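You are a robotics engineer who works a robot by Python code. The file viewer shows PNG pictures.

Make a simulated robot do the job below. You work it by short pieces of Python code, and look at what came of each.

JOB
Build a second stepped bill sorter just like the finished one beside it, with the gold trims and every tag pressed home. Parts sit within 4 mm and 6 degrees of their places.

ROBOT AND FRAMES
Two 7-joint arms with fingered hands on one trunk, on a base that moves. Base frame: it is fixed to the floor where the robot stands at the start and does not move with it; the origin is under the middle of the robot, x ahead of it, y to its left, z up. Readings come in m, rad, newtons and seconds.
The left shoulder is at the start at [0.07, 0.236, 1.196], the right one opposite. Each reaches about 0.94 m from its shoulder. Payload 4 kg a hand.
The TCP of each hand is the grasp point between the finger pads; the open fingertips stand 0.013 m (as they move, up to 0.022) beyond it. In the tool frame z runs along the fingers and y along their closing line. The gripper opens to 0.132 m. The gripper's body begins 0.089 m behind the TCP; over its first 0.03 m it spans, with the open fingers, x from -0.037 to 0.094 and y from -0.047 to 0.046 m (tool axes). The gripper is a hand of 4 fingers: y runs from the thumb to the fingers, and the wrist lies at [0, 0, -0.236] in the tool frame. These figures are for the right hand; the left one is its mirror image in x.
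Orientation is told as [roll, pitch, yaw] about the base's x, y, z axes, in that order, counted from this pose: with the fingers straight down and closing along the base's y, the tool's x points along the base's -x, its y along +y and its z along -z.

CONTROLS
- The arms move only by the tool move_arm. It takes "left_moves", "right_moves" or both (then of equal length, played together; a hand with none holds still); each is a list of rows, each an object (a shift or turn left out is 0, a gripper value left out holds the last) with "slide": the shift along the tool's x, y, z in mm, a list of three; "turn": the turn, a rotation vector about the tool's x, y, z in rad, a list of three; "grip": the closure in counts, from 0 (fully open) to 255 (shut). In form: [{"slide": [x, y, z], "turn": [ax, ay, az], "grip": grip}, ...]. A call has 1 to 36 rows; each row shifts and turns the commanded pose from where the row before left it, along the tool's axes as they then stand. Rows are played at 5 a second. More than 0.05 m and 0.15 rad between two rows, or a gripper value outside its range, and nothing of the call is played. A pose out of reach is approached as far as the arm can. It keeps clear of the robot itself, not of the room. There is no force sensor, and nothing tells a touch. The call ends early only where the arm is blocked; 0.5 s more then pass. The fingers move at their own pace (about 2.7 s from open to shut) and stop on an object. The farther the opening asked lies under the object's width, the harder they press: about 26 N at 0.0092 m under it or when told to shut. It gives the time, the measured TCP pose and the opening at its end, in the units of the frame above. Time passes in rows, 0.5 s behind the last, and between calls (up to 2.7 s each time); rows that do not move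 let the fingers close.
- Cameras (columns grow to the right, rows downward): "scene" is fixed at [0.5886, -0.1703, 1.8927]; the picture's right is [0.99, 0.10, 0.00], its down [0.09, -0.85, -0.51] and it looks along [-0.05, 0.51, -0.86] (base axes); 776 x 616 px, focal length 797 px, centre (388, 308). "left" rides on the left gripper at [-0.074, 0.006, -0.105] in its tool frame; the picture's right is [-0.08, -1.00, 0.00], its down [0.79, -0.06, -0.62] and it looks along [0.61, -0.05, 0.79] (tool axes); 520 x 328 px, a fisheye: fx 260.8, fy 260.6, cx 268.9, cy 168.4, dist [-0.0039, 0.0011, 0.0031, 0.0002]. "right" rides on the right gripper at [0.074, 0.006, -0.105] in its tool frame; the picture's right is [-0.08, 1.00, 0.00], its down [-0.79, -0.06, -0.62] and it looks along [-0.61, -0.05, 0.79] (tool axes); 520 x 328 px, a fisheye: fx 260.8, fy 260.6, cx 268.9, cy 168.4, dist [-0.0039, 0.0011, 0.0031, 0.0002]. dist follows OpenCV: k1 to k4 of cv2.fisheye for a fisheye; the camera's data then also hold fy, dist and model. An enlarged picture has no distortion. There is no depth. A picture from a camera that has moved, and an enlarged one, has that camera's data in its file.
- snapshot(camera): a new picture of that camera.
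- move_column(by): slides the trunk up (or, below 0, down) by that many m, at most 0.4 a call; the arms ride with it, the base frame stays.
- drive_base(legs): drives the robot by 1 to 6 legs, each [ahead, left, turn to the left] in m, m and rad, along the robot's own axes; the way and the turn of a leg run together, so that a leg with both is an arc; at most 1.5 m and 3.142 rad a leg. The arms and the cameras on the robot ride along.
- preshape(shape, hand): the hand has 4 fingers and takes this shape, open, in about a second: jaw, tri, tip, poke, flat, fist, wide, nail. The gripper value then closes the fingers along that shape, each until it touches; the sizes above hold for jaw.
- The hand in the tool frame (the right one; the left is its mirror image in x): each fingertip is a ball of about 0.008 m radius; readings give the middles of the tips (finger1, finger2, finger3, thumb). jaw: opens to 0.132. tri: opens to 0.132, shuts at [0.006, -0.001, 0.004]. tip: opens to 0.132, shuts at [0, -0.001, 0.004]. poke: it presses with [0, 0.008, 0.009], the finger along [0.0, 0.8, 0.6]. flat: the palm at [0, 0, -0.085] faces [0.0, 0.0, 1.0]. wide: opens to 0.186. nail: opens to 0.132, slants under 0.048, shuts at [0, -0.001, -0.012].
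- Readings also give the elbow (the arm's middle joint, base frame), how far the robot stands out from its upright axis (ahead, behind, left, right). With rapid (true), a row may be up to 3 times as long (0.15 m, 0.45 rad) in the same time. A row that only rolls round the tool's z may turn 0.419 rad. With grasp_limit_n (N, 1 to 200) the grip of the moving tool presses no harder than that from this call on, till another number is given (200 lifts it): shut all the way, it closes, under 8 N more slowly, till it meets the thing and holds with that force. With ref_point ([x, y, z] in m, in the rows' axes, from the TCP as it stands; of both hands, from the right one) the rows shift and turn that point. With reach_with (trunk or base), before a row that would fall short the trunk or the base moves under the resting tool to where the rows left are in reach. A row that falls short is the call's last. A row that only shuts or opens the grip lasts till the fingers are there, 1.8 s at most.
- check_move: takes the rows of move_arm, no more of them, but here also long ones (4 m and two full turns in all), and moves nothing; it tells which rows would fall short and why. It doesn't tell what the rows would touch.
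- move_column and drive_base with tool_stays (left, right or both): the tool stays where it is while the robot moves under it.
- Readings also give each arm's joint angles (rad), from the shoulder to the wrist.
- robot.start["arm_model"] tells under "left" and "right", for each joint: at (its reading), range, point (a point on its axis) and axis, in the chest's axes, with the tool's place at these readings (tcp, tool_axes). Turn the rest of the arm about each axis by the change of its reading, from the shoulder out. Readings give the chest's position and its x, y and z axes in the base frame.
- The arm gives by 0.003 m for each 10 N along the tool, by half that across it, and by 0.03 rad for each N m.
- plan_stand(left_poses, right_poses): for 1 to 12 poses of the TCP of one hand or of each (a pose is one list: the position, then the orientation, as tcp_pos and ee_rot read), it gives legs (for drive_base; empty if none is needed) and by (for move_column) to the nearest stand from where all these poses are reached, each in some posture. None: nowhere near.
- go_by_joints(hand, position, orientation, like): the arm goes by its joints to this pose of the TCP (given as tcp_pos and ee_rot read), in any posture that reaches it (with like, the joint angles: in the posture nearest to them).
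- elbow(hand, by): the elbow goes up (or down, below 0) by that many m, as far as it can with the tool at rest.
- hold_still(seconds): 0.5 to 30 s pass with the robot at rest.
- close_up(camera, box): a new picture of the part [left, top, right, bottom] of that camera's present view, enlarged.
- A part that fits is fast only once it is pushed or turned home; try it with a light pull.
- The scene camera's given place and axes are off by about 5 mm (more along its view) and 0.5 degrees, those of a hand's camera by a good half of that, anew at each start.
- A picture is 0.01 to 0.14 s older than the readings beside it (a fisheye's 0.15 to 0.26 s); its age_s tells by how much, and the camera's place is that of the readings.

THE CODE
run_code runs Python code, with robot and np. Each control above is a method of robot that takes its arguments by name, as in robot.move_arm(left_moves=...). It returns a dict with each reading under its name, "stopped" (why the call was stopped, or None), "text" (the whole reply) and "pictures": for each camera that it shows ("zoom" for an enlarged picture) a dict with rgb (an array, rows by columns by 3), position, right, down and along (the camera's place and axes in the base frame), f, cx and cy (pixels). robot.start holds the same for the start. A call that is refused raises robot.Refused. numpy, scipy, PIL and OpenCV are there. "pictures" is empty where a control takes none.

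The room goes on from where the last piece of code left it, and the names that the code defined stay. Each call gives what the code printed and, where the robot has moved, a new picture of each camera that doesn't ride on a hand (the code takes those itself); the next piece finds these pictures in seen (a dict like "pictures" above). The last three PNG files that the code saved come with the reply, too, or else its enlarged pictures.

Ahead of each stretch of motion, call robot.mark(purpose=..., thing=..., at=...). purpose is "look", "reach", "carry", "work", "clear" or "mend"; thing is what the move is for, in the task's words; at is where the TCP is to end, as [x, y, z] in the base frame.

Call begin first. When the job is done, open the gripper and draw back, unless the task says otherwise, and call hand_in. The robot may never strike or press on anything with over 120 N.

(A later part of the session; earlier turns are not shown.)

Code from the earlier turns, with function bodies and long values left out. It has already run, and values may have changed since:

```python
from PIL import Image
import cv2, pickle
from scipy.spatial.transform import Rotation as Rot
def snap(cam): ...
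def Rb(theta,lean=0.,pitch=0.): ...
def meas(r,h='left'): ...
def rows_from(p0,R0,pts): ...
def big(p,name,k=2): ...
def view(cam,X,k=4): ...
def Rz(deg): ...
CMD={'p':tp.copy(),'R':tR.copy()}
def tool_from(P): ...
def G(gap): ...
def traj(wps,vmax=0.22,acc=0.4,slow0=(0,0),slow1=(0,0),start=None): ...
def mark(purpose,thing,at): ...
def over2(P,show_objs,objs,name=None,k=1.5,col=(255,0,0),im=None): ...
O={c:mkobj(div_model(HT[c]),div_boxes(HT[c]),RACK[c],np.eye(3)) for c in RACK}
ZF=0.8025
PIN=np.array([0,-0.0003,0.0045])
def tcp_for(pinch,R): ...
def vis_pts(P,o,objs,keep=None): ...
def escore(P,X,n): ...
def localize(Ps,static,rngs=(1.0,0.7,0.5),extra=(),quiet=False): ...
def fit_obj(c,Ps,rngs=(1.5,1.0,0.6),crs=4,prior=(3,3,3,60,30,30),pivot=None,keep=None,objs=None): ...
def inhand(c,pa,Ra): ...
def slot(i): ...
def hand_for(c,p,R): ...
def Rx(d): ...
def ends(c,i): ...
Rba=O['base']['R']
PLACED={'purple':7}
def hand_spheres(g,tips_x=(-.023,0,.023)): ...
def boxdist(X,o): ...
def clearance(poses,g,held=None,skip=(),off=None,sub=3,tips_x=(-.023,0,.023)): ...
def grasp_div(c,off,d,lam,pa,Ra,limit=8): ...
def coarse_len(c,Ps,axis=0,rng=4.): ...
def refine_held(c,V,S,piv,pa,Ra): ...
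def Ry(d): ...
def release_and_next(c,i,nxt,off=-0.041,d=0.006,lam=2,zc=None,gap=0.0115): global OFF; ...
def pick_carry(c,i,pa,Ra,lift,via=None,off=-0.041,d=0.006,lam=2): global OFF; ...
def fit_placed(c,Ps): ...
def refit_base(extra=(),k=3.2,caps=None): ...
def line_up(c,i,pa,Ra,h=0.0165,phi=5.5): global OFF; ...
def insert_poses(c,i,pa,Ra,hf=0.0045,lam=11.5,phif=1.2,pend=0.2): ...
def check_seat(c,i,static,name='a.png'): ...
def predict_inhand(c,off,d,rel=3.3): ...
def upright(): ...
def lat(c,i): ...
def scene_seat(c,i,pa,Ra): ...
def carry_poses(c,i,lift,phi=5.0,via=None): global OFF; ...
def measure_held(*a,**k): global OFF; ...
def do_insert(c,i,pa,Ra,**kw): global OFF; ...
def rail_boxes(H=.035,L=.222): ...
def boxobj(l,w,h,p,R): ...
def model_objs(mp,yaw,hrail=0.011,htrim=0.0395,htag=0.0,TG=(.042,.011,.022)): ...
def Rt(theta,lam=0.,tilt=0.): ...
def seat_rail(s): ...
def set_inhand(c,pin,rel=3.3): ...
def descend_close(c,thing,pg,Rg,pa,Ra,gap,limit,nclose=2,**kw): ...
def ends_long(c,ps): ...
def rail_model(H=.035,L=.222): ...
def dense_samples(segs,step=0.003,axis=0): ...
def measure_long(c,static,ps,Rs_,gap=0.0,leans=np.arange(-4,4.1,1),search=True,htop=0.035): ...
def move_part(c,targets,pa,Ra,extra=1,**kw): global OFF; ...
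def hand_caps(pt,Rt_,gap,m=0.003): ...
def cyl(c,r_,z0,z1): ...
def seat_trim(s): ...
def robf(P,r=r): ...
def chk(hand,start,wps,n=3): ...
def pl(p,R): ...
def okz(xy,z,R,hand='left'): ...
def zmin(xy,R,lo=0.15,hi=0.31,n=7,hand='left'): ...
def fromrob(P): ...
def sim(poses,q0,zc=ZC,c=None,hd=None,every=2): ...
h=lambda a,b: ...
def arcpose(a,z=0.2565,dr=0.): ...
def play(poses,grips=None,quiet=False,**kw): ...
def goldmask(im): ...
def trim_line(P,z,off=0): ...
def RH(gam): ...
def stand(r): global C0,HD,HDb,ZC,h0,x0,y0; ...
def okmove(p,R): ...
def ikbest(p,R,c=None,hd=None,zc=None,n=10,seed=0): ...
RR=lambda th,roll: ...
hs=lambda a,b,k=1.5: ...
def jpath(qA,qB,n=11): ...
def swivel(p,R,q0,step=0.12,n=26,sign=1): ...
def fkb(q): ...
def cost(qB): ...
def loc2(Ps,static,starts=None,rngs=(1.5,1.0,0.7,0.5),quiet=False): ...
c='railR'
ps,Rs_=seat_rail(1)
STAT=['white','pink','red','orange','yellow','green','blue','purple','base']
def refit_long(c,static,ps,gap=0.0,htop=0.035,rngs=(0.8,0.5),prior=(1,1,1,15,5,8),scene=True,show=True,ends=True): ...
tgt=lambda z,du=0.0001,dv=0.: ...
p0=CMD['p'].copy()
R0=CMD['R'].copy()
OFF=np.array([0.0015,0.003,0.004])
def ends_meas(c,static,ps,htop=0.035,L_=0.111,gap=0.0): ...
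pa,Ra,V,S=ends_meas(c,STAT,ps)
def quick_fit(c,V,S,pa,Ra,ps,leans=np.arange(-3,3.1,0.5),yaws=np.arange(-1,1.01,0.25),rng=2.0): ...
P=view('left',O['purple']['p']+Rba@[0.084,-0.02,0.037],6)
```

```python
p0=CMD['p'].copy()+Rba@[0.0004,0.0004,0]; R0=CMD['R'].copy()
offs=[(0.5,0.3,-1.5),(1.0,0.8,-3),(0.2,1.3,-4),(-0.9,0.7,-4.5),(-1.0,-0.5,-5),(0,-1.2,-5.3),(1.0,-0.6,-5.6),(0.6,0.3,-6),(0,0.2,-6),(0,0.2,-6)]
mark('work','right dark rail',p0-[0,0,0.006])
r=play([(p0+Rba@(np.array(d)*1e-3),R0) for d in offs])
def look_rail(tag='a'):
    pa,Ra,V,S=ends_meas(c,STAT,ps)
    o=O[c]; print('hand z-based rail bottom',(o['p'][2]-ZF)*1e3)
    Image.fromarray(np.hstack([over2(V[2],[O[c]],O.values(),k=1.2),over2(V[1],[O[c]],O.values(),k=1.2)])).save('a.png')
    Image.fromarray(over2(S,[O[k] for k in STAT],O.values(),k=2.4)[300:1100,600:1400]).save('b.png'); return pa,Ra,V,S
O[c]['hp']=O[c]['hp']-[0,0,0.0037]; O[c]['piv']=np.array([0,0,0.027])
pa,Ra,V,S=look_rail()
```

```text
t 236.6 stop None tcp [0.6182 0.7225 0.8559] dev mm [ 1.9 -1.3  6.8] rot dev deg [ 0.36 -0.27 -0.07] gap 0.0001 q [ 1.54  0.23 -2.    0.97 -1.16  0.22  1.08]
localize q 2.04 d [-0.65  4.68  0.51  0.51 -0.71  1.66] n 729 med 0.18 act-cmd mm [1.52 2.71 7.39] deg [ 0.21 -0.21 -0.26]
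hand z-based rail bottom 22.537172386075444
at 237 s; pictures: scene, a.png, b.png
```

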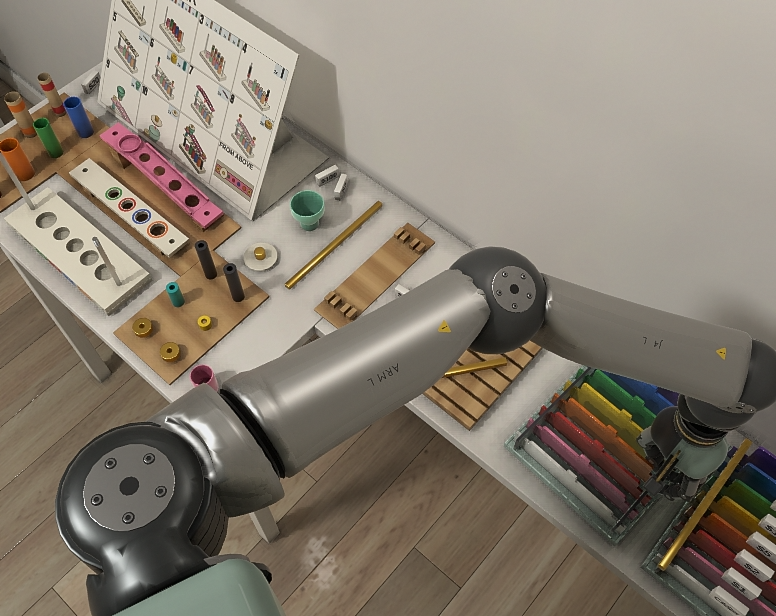

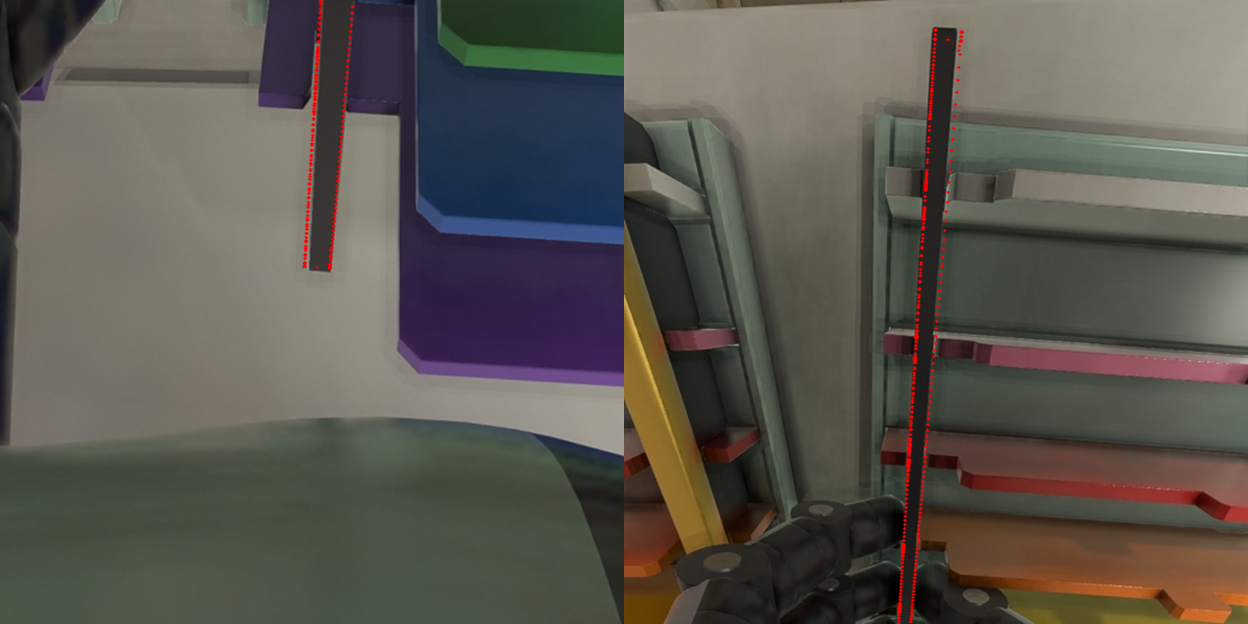

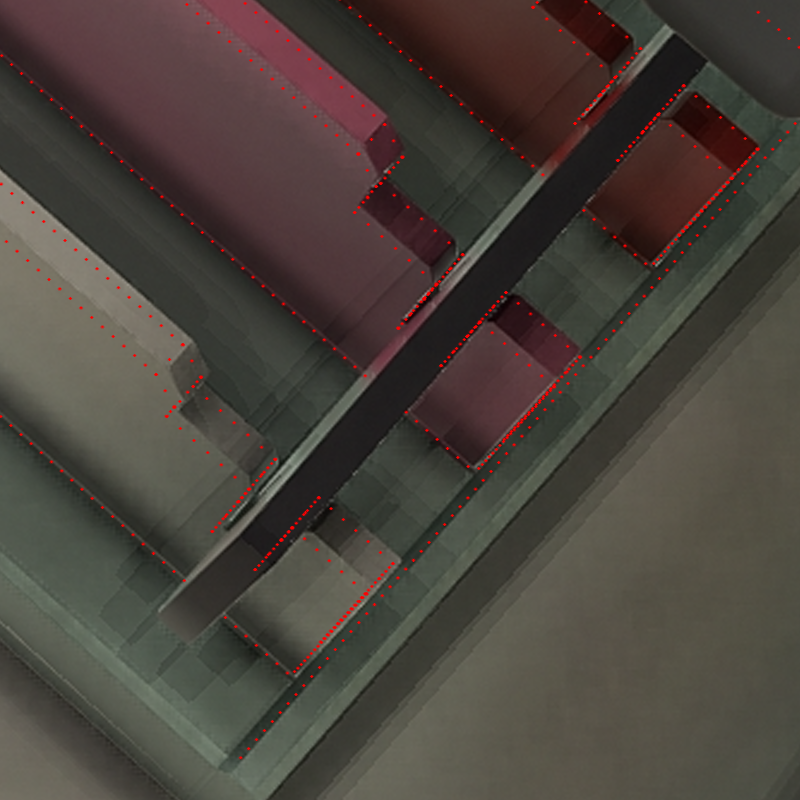

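```python
OFF=np.array([0.0016,0.0031,0.0028]); pun=CMD['p']+OFF; Run=Rot.from_rotvec(np.radians([0,-0.15,-0.14])).as_matrix()@CMD['R']
def tl(z,pitch,du=0.,dv=0.):
    R=Rs_@Ry(pitch); return ps+Rba@[du,dv,z+0.012]-R@[0,0,0.012],R
mark('mend','right dark rail',hand_for(c,*tl(0.029,3))[0])
r=move_part(c,[tl(0.0235,0.3),tl(0.027,1.5),tl(0.0295,3)],pun,Run)
pa,Ra,V,S=ends_meas(c,STAT,ps); S['caps']=hand_caps(pa,Ra,0,0.003); quick_fit(c,V,S,pa,Ra,ps)
Image.fromarray(np.hstack([over2(V[2],[O[c]],O.values(),k=1.2),over2(V[1],[O[c]],O.values(),k=1.2)])).save('a.png')
Image.fromarray(over2(S,[O[c]],O.values(),k=2.4)[300:1100,600:1400]).save('b.png')
P=view('left',O['purple']['p']+Rba@[0.084,-0.02,0.037],6); big(P,'c.png')
```

```text
clearance {'orange': np.float64(0.4), 'yellow': np.float64(3.1)}
t 237.6 stop None tcp [0.6163 0.7224 0.8636] dev mm [ 0.2 -1.3  2.8] rot dev deg [ 0.33 -0.07  0.21] gap 0.0001 q [ 1.55  0.2  -2.01  0.9  -1.2   0.3   1.04]
localize q 1.66 d [-1.1   6.62  4.24 -0.04 -1.28  1.49] n 498 med 0.13 act-cmd mm [1.58 4.68 3.69] deg [ 0.29 -0.13  0.09]
fit railR [0.6162 0.7295 0.8327] rot deg xyz [ 1.08  2.7  85.04] [(107, 0.14), (78, 0.23), (61, 0.1), (124, 0.13)]
pinch in part [-2.6 -0.9 27.1] rel rot [0.27 2.68 0.  ]
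  front [-1.89  1.65 34.87] back [ 0.7   1.33 25.63] lean(top to +u) 1.12
at 238 s; pictures: scene, a.png, b.png, c.png
```

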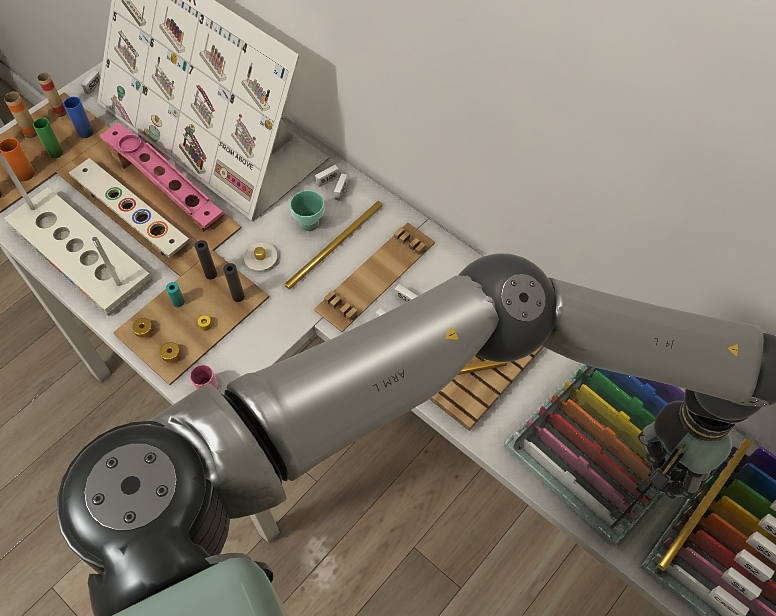

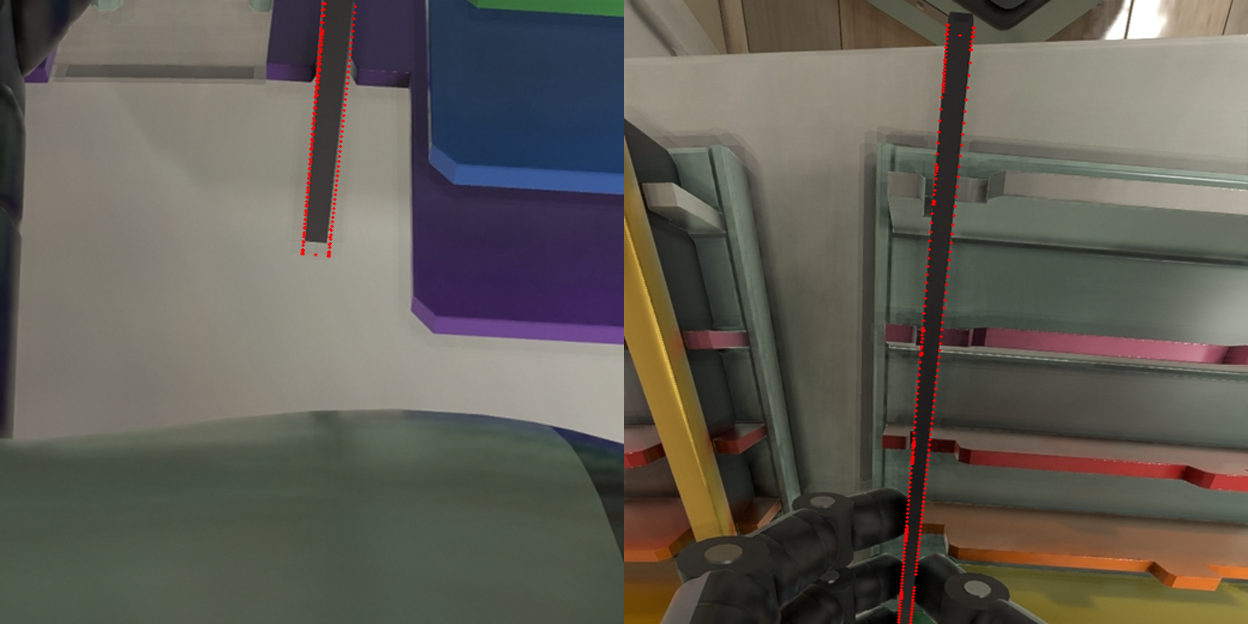

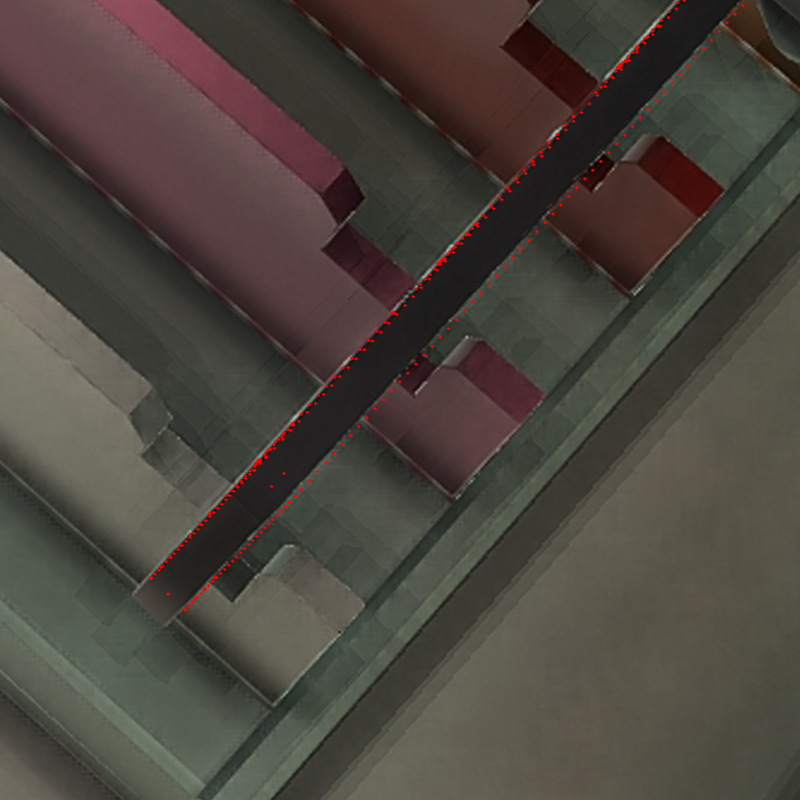

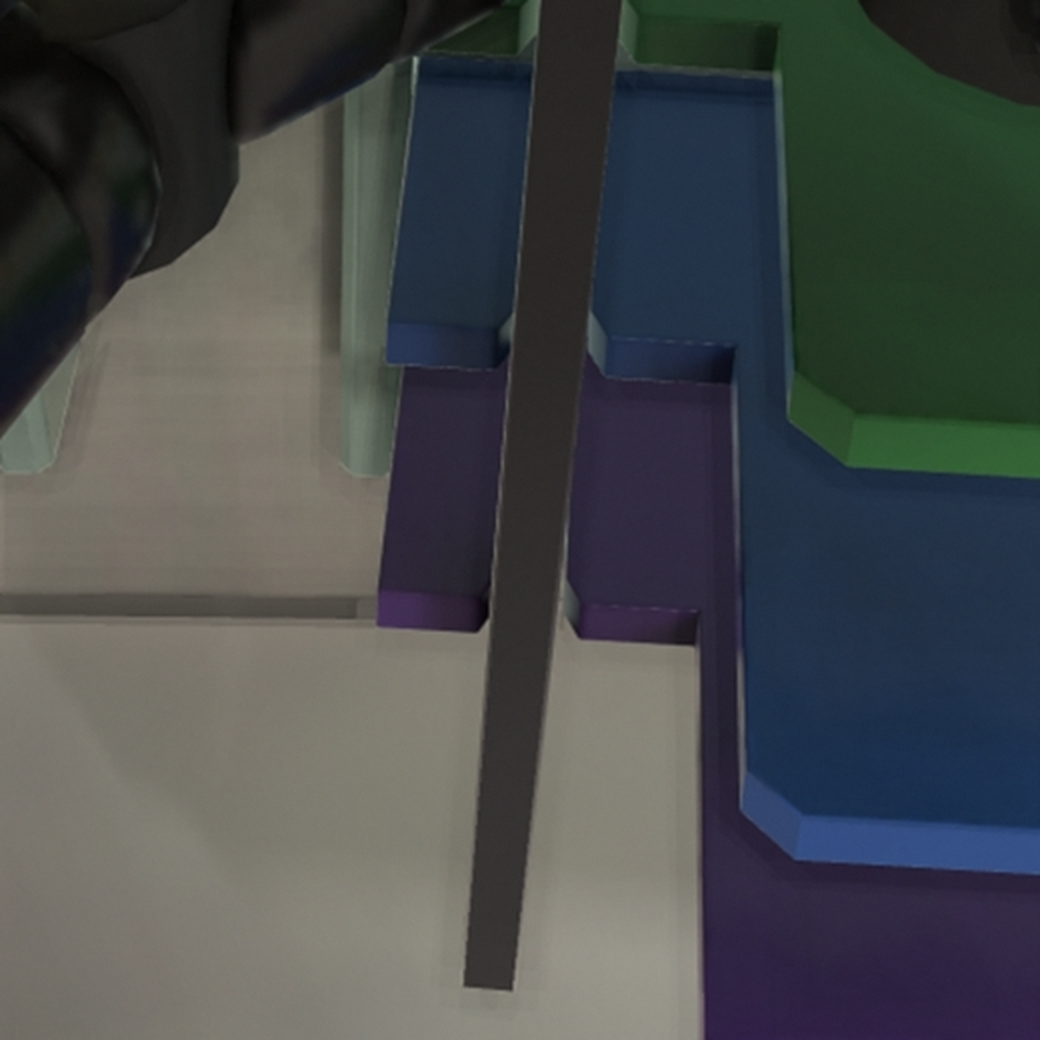

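```python
o=O[c]; o['hp']=o['hp']+[-0.0016,0,0]
def rel(dp,yaw=0.,pitch=0.,lean=0.,about=None):
    """small move of the held part in sorter axes; turns about its own pivot"""
    dR=Rba@Rz(yaw)@Rx(-pitch)@Ry(lean)@Rba.T; c0=CMD['p']+CMD['R']@PIN if about is None else CMD['p']+about
    return c0+dR@(CMD['p']-c0)+Rba@(np.array(dp)*1e-3),dR@CMD['R']
def look2(search=True):
    pa,Ra,V,S=ends_meas(c,STAT,ps); S['caps']=hand_caps(pa,Ra,0,0.003); e=quick_fit(c,V,S,pa,Ra,ps)
    Image.fromarray(np.hstack([over2(V[2],[O[c]],O.values(),k=1.2),over2(V[1],[O[c]],O.values(),k=1.2)])).save('a.png')
    P=view('left',O['blue']['p']+Rba@[0.084,-0.0,0.037],6)
    Image.fromarray(np.hstack([over2(S,[],O.values(),k=2.4)[400:1100,650:1300],cv2.resize(P['rgb'],None,fx=2,fy=2)[:700,250:850]])).save('b.png'); return pa,Ra
mark('work','right dark rail',hand_for(c,*tl(0.012,0))[0])
poses=[rel((0.8,0,0),0.75),rel((0.8,0,-1.5),0.75),rel((0.7,0,-3),0.75),rel((0.6,0,-4.5),0.75)]
r=play(poses+[poses[-1]]); pa,Ra=look2()
```

```text
t 238.6 stop None tcp [0.6171 0.7214 0.8573] dev mm [ 0.4 -2.2  1. ] rot dev deg [ 0.33 -0.13 -0.08] gap 0.0001 q [ 1.54  0.19 -2.01  0.88 -1.2   0.3   1.04]
localize q 1.85 d [-0.95  7.45  1.61 -0.43 -0.93  1.43] n 608 med 0.18 act-cmd mm [1.42 4.62 5.6 ] deg [ 0.22 -0.05 -0.11]
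fit railR [0.6165 0.7279 0.8299] rot deg xyz [ 1.04  2.79 85.3 ] [(111, 0.09), (104, 0.1), (66, 0.07), (117, 0.15)]
pinch in part [-1.1 -0.9 27.4] rel rot [ 0.22  2.57 -0.29]
  front [-0.94  0.06 32.2 ] back [ 0.77 -0.27 22.65] lean(top to +u) 1.06
at 239 s; pictures: scene, a.png, b.png
```

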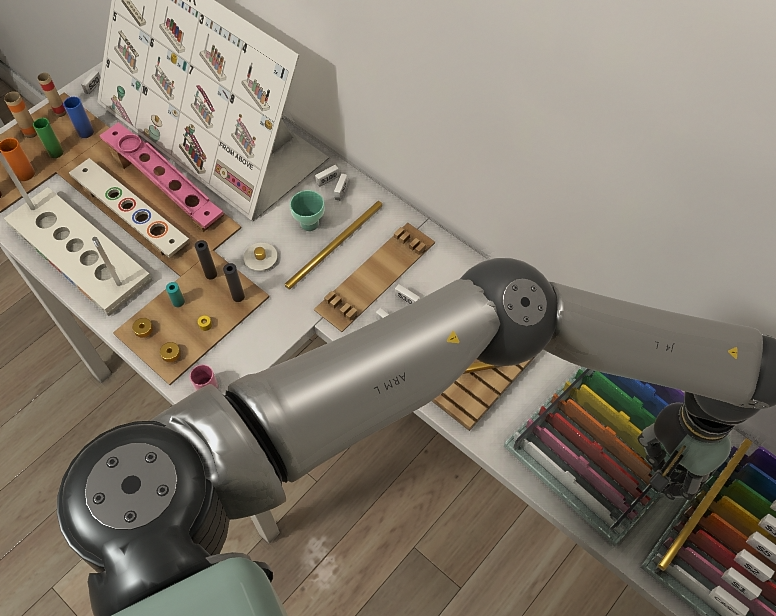

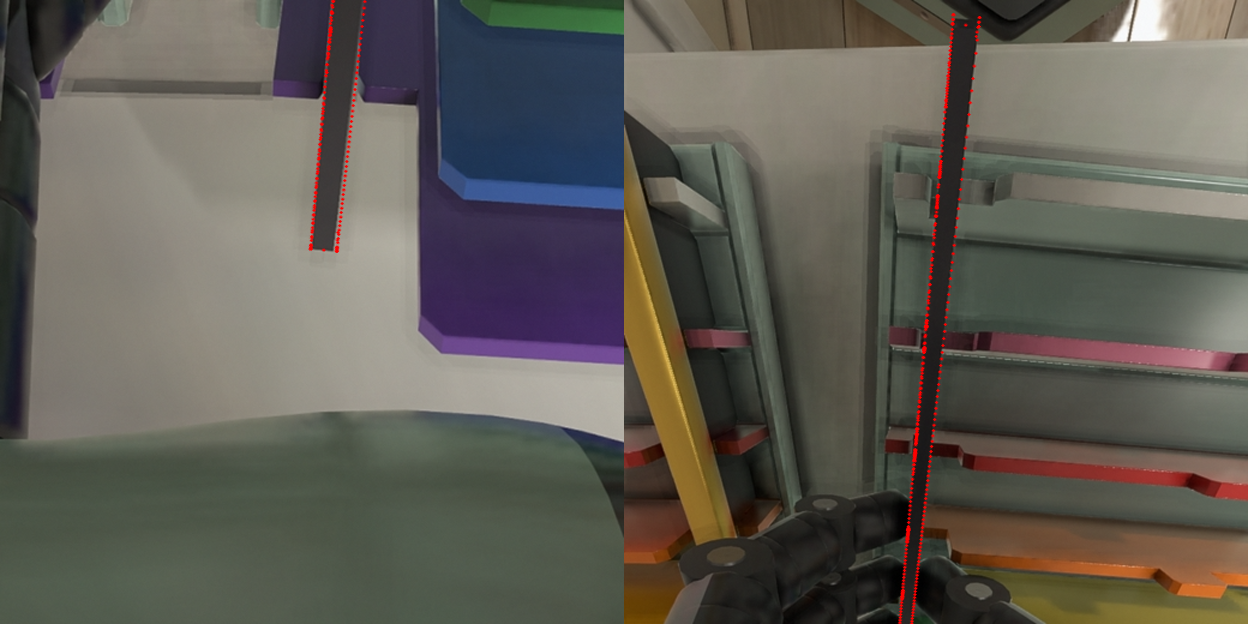

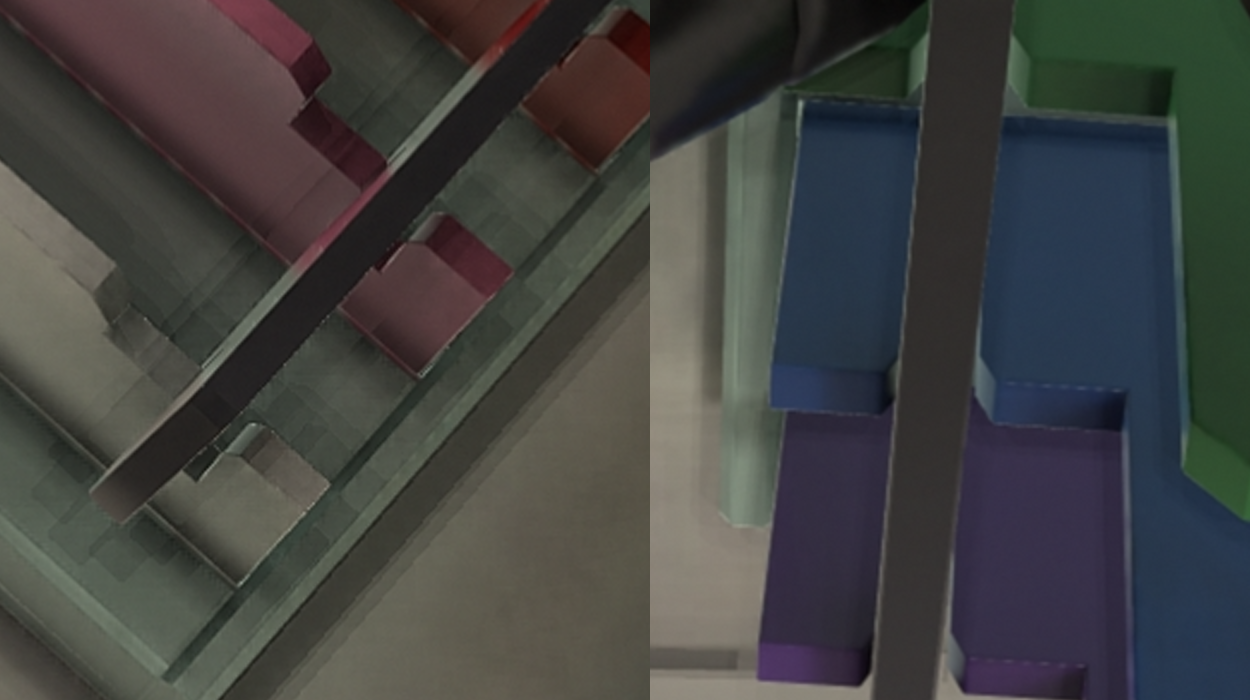

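```python
poses=[rel((0.0,0,0),0.35,0,-0.8),rel((0.3,0.3,-1),0.4,0,-1),rel((-0.4,0.5,-2),0.4,0,-1),rel((0.4,-0.2,-3),0.4,0,-1),rel((-0.4,-0.3,-4),0.4,0,-1),rel((0.3,0.4,-5),0.4,0,-1),rel((0,0,-6),0.4,0,-1)]
r=play(poses+[poses[-1]]); pa,Ra=look2()
```

```text
t 240.3 stop None tcp [0.6165 0.723  0.8527] dev mm [-0.1 -0.6  2.4] rot dev deg [ 0.16 -0.08  0.2 ] gap 0.0001 q [ 1.52  0.2  -2.    0.87 -1.18  0.31  1.04]
localize q 1.94 d [-1.15  6.27  1.15 -0.28 -0.05  0.48] n 576 med 0.21 act-cmd mm [1.41 5.31 5.74] deg [-0.04  0.08 -0.05]
fit railR [0.6167 0.7285 0.8235] rot deg xyz [ 0.43  3.1  85.73] [(103, 0.14), (66, 0.17), (73, 0.09), (140, 0.12)]
pinch in part [-1.3 -1.  28. ] rel rot [ 0.17  2.86 -0.31]
  front [-0.08  0.73 26.32] back [ 0.16  0.35 15.72] lean(top to +u) 0.44
at 240 s; pictures: scene, a.png, b.png
```

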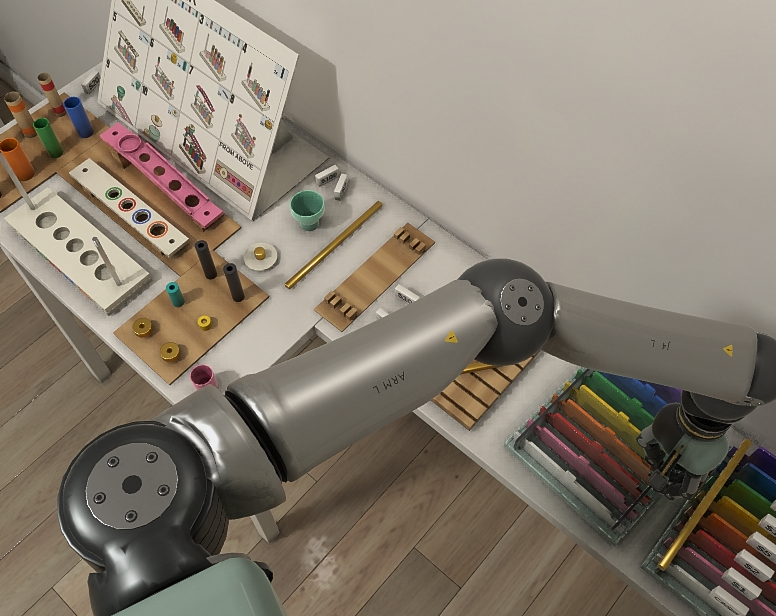

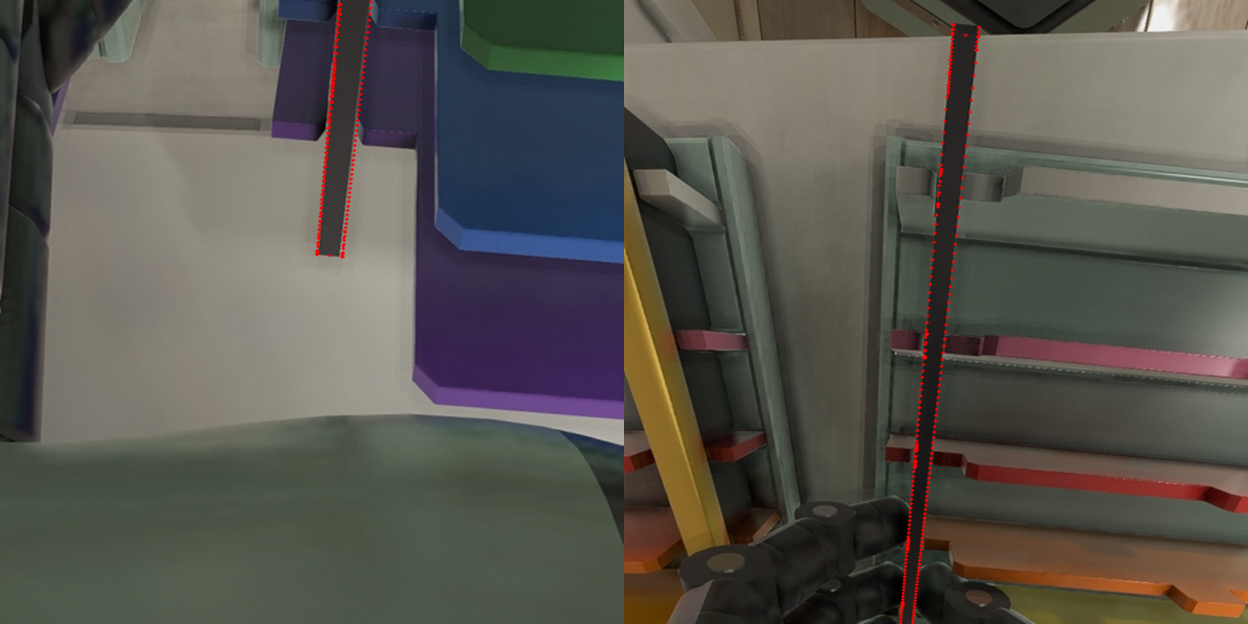

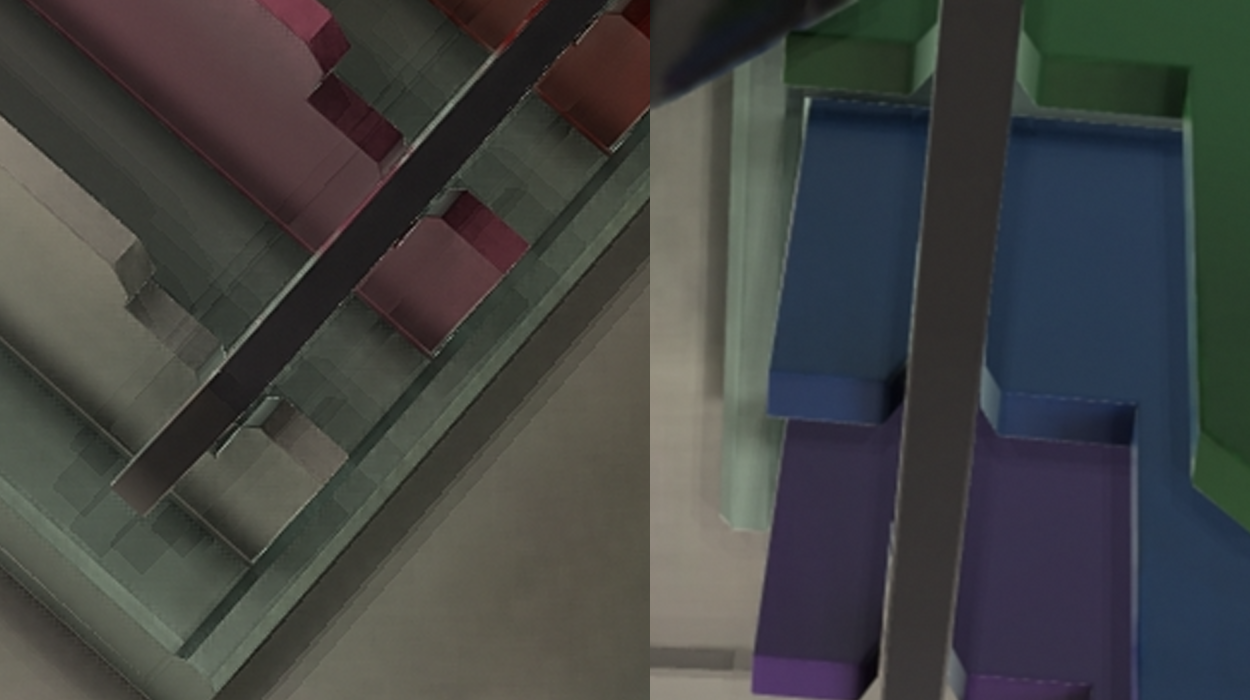

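```python
poses=[rel((0.2,0.2,-1.2)),rel((-0.3,0.3,-2.4),0,-0.1),rel((0.3,-0.2,-3.4),0,-0.4),rel((-0.3,0,-4.3),0,-0.9),rel((0.2,0.3,-5.2),0,-1.4),rel((0,0,-6.2),0,-2.0),rel((0,0,-7.2),0,-2.6),rel((0,0,-8),0,-3.0)]
r=play(poses+[poses[-1]]); pa,Ra=look2()
```

```text
t 242.4 stop None tcp [0.6159 0.7218 0.8451] dev mm [-0.7 -1.5  2.8] rot dev deg [ 0.25 -0.08  0.14] gap 0.0001 q [ 1.52  0.24 -1.98  0.97 -1.14  0.21  1.09]
localize q 1.99 d [-1.45  7.38  2.39 -0.44 -0.59  1.36] n 586 med 0.17 act-cmd mm [1.51 4.88 5.18] deg [ 0.16 -0.05  0.05]
fit railR [0.6175 0.7297 0.8149] rot deg xyz [-0.06 -0.11 85.76] [(78, 0.13), (108, 0.09), (48, 0.05), (153, 0.11)]
pinch in part [-1.4 -0.7 28.1] rel rot [ 0.14  2.49 -0.22]
  front [ 0.6   1.82 12.17] back [ 0.77  1.73 12.57] lean(top to +u) -0.05
at 242 s; pictures: scene, a.png, b.png
```

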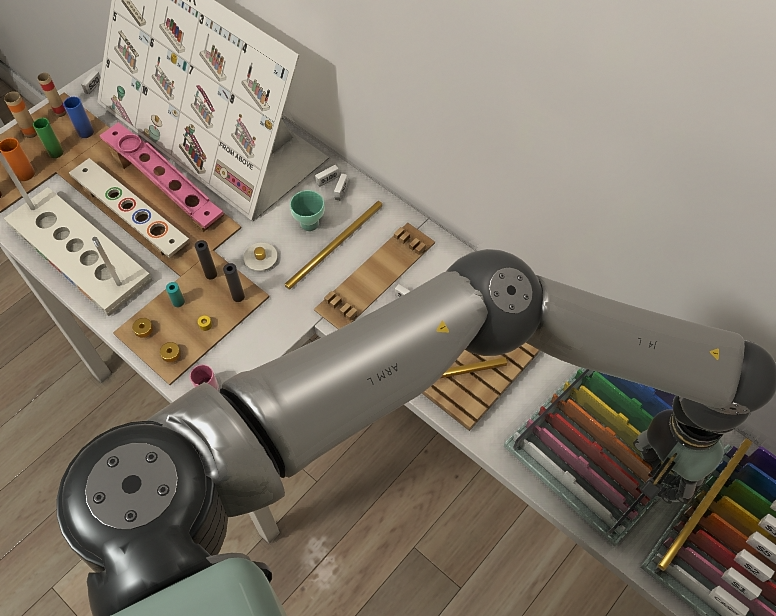

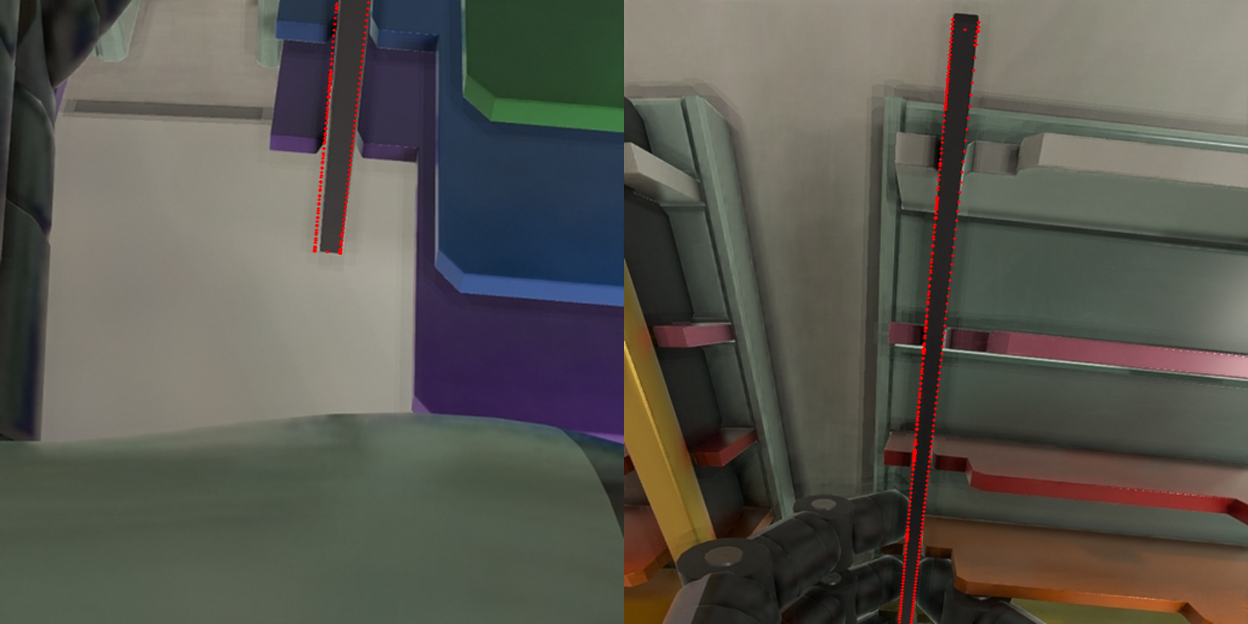

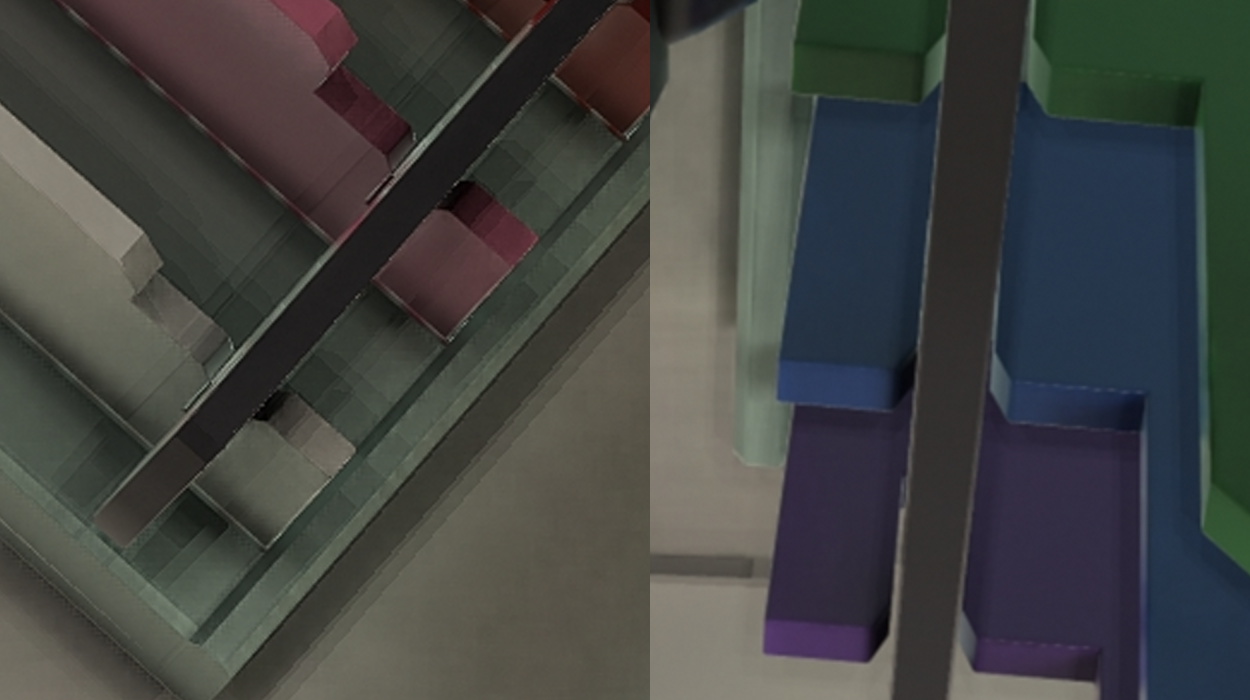

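```python
p0=CMD['p'].copy(); R0=CMD['R'].copy()
mark('clear','right dark rail',p0+[0,0,0.045]); r=play([(p0,R0)]*2,[G(0.0085)]*2)
O['railR']['p'],O['railR']['R']=ps+[0,0,0.011],Rs_.copy()
c='trimB'; o=O[c]; o['R']=o['R']@Rz(180); yawB=np.degrees(np.arctan2(o['R'][1,0],o['R'][0,0]))
Rg=Rt(yawB+180,-3); pg=tcp_for(o['p']+o['R']@[-0.084,0,0.0048],Rg); pre=pg+[0,0,0.018]; print(yawB,pg)
OFF=np.array([0.001,0.002,0.003])
wps=[(p0+[0,0,0.048],R0,0.015),(np.array([0.45,0.66,0.895]),Rb(250),0.05),(pre-OFF+[0.01,0.003,0.035],Rg,0.025),(pre-OFF,Rg)]
poses,_=traj(wps,vmax=0.25,acc=0.45,slow0=(0.012,0.05),slow1=(0.01,0.05)); poses+=[poses[-1]]
print(len(poses),clearance(poses[3:],0.012))
print(robot.check_move(left_moves=rows_from(CMD['p'],CMD['R'],[(p,R_,None) for p,R_ in poses]))['text'][:100])
mark('reach','gold trim',pg)
r=play(poses,[None]*5+[G(0.019)]*(len(poses)-5))
S6=[view('scene',O['railR']['p']+Rba@[0,s*0.06,0.02],6) for s in (-1,1)]
over2(S6[0],[O['railR']],O.values(),'a.png',k=1.3);over2(S6[1],[O['railR']],O.values(),'b.png',k=1.3)
big(snap('left'),'c.png')
```

```text
t 244.1 stop None tcp [0.6171 0.7222 0.8439] dev mm [ 0.5 -1.1  1.6] rot dev deg [0.2  0.03 0.2 ] gap 0.0075 q [ 1.52  0.24 -1.98  0.96 -1.14  0.21  1.09]
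53.56191862408281 [0.2304 0.5746 0.8213]
15 {'trimB': np.float64(7.5)}
every row is in reach
left fingertips at the last pose, as now bent (base frame): [[0.5, 0.314, 0.83
t 247.8 stop None tcp [0.2302 0.5717 0.8379] dev mm [ 0.8 -0.9  1.6] rot dev deg [ 0.02 -0.06  0.08] gap 0.0178 q [ 1.64  1.42 -2.13  1.93 -1.09 -0.11  0.22]
at 248 s; pictures: scene, a.png, b.png, c.png
```

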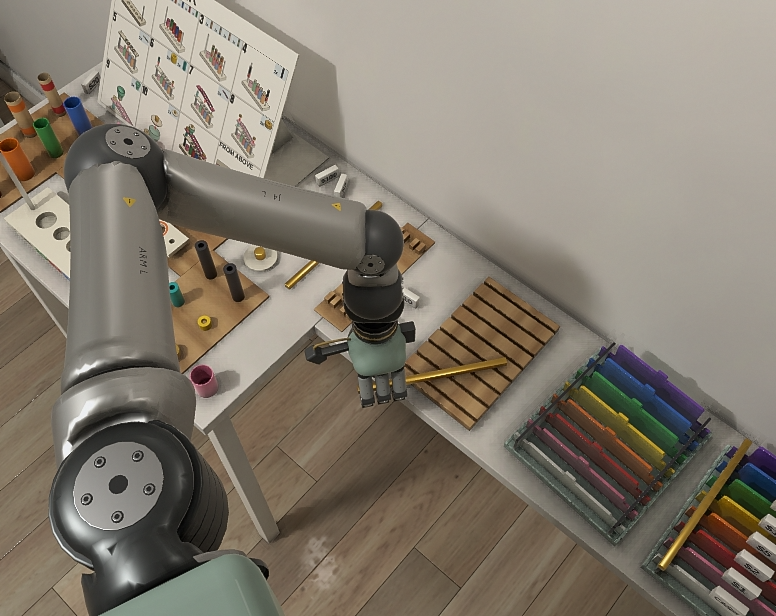

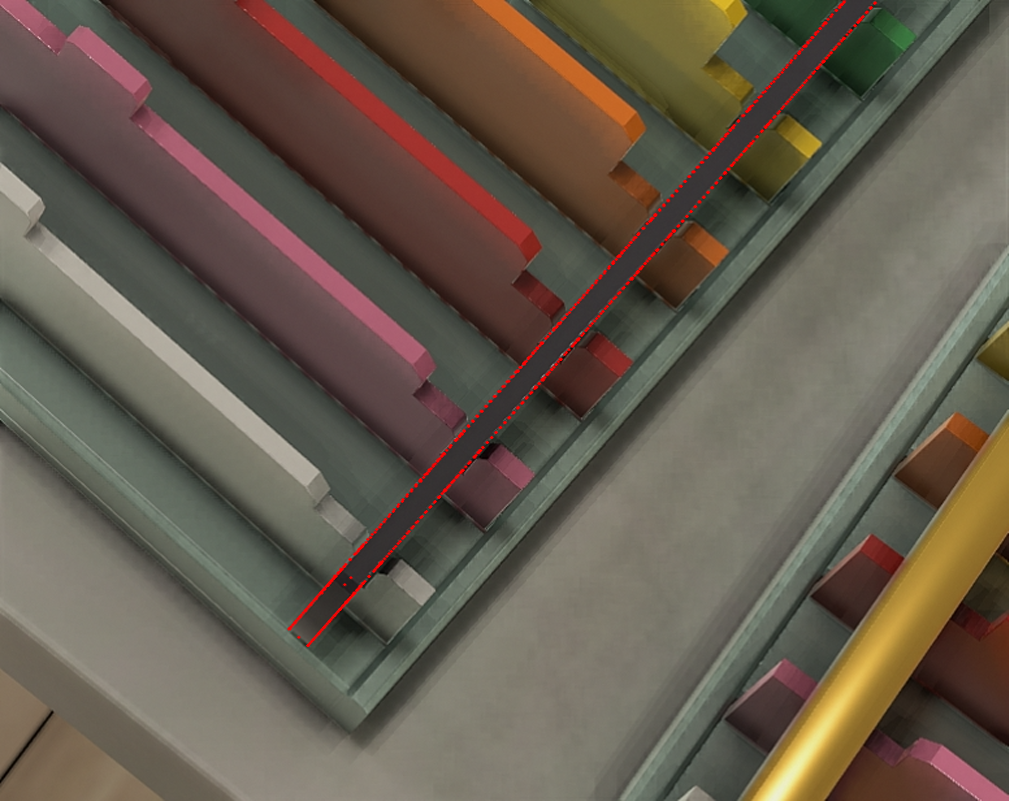

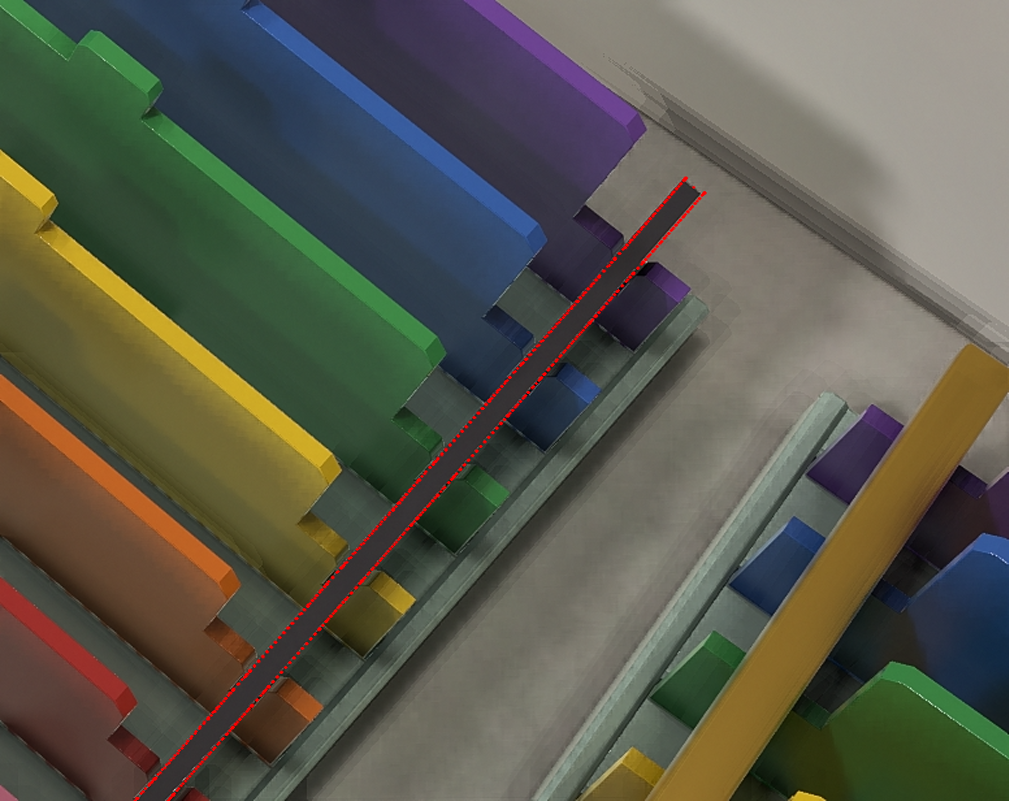

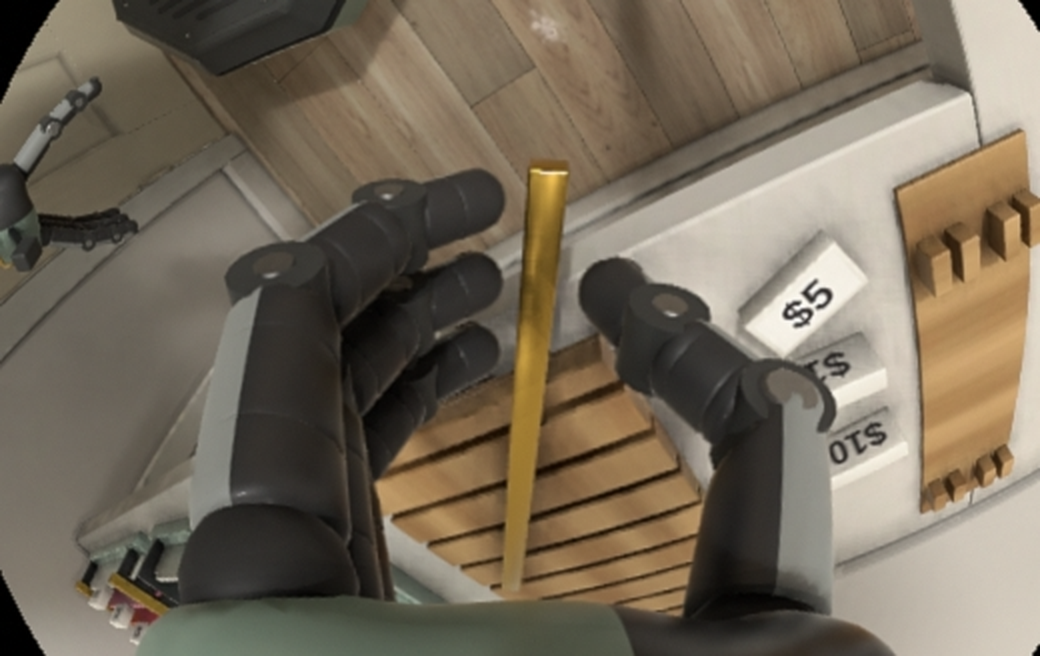

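```python
def refit_sorter(names=None):
    SV=[view('scene',O['base']['p']+Rba@[a,b,0.03],6) for a in (-0.045,0.045) for b in (-0.055,0.055)]
    for k in names or order_:
        i=PLACED[k]; o=O[k]; best=(-1,); objs=list(O.values()); keep=lambda X:X[:,2]>0.013
        o['p']=slot(i); o['R']=Rba.copy()
        L=[(P,)+vis_pts(P,o,objs,keep=keep)[1:] for P in SV]
        for le in np.arange(-3,3.1,0.5):
            R=Rba@Rx(le); T_=slot(i)+np.array([Rba@[du*1e-3,np.radians(le)*0.005,0] for du in (-1.5,-1,-.5,0,.5,1)])
            sc=sum(escore(P,(Xl@R.T)[None]+T_[:,None],n) for P,n,Xl in L if len(Xl))
            if sc.max()>best[0]: best=(sc.max(),T_[sc.argmax()],R)
        o['p'],o['R']=best[1:]
        import io,contextlib
        with contextlib.redirect_stdout(io.StringIO()): fit_obj(k,SV,rngs=(0.8,0.5),crs=0,prior=(1,0.2,0.2,30,2,3),pivot=(0,0,0.005),keep=keep)
        print(k,'in slot',np.round(Rba.T@(o['p']-slot(i))*1e3,2),np.round(Rot.from_matrix(Rba.T@o['R']).as_euler('xyz',degrees=True),2))
    return SV
order_=['white','pink','red','orange','yellow','green','blue','purple']
SV=refit_sorter()
for k,s in (('railL',-1),('railR',1)):
    fit_obj(k,SV,rngs=(1.0,0.6,0.4),crs=0,prior=(0.6,0.6,0.15,20,0.7,3)); ends_long(k,seat_rail(s)[0])
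pm,Rm=meas(r); OFF=pm-CMD['p']+[0,0.002,0.001]
V=[view('left',X,k) for X,k in [(pm+Rm@[0.0,0,0.02],3),(pm+Rm@[0.12,0,0.02],4),(np.array([0.16,0.66,0.81]),3)]]
for P in V: P['caps']=hand_caps(*tool_from(P),0.018,0.001)
pa,Ra=loc2(V,['trimB','$10','$1','$5'])
so=[O[k] for k in ('trimB','$10','$1','$5')]
Image.fromarray(np.hstack([over2(P,so,O.values(),k=1.2) for P in V[:2]])).save('a.png'); over2(V[2],so,O.values(),'b.png',k=1.5)
```

```text
white in slot [-0.26  0.23  0.01] [ 2.83 -0.01  0.06]
pink in slot [-0.42  0.26  0.01] [ 2.88 -0.02  0.04]
red in slot [-0.51  0.28  0.  ] [ 3.05 -0.01  0.04]
orange in slot [-0.57  0.29  0.02] [ 3.13 -0.04  0.04]
yellow in slot [-0.7   0.36  0.03] [ 3.74 -0.03  0.05]
green in slot [-0.59  0.28  0.01] [ 3.15 -0.02  0.06]
blue in slot [-0.51  0.31  0.01] [ 3.32 -0.01  0.05]
purple in slot [-0.36  0.35  0.01] [ 3.64 -0.01  0.05]
fit railL [0.4489 0.7401 0.8135] rot deg xyz [  0.1   -0.   -94.18] [(154, 0.08), (101, 0.06)]
  front [-0.18 -0.26 10.99] back [-0.26 -0.26 10.98] lean(top to +u) -0.10
fit railR [0.6165 0.728  0.8135] rot deg xyz [ 0.07  0.   85.9 ] [(202, 0.1), (200, 0.05)]
  front [ 0.06 -0.04 11.  ] back [-0.31 -0.04 10.99] lean(top to +u) 0.07
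loc [(115, [1.3, 2.0, 2.4]), (115, [1.3, 2.0, 2.4]), (115, [1.3, 2.0, 2.4]), (85, [1.2, 1.9, 0.5])] n 241 med 0.18 deg [0.09 0.02 0.08]
at 248 s; pictures: a.png, b.png
```

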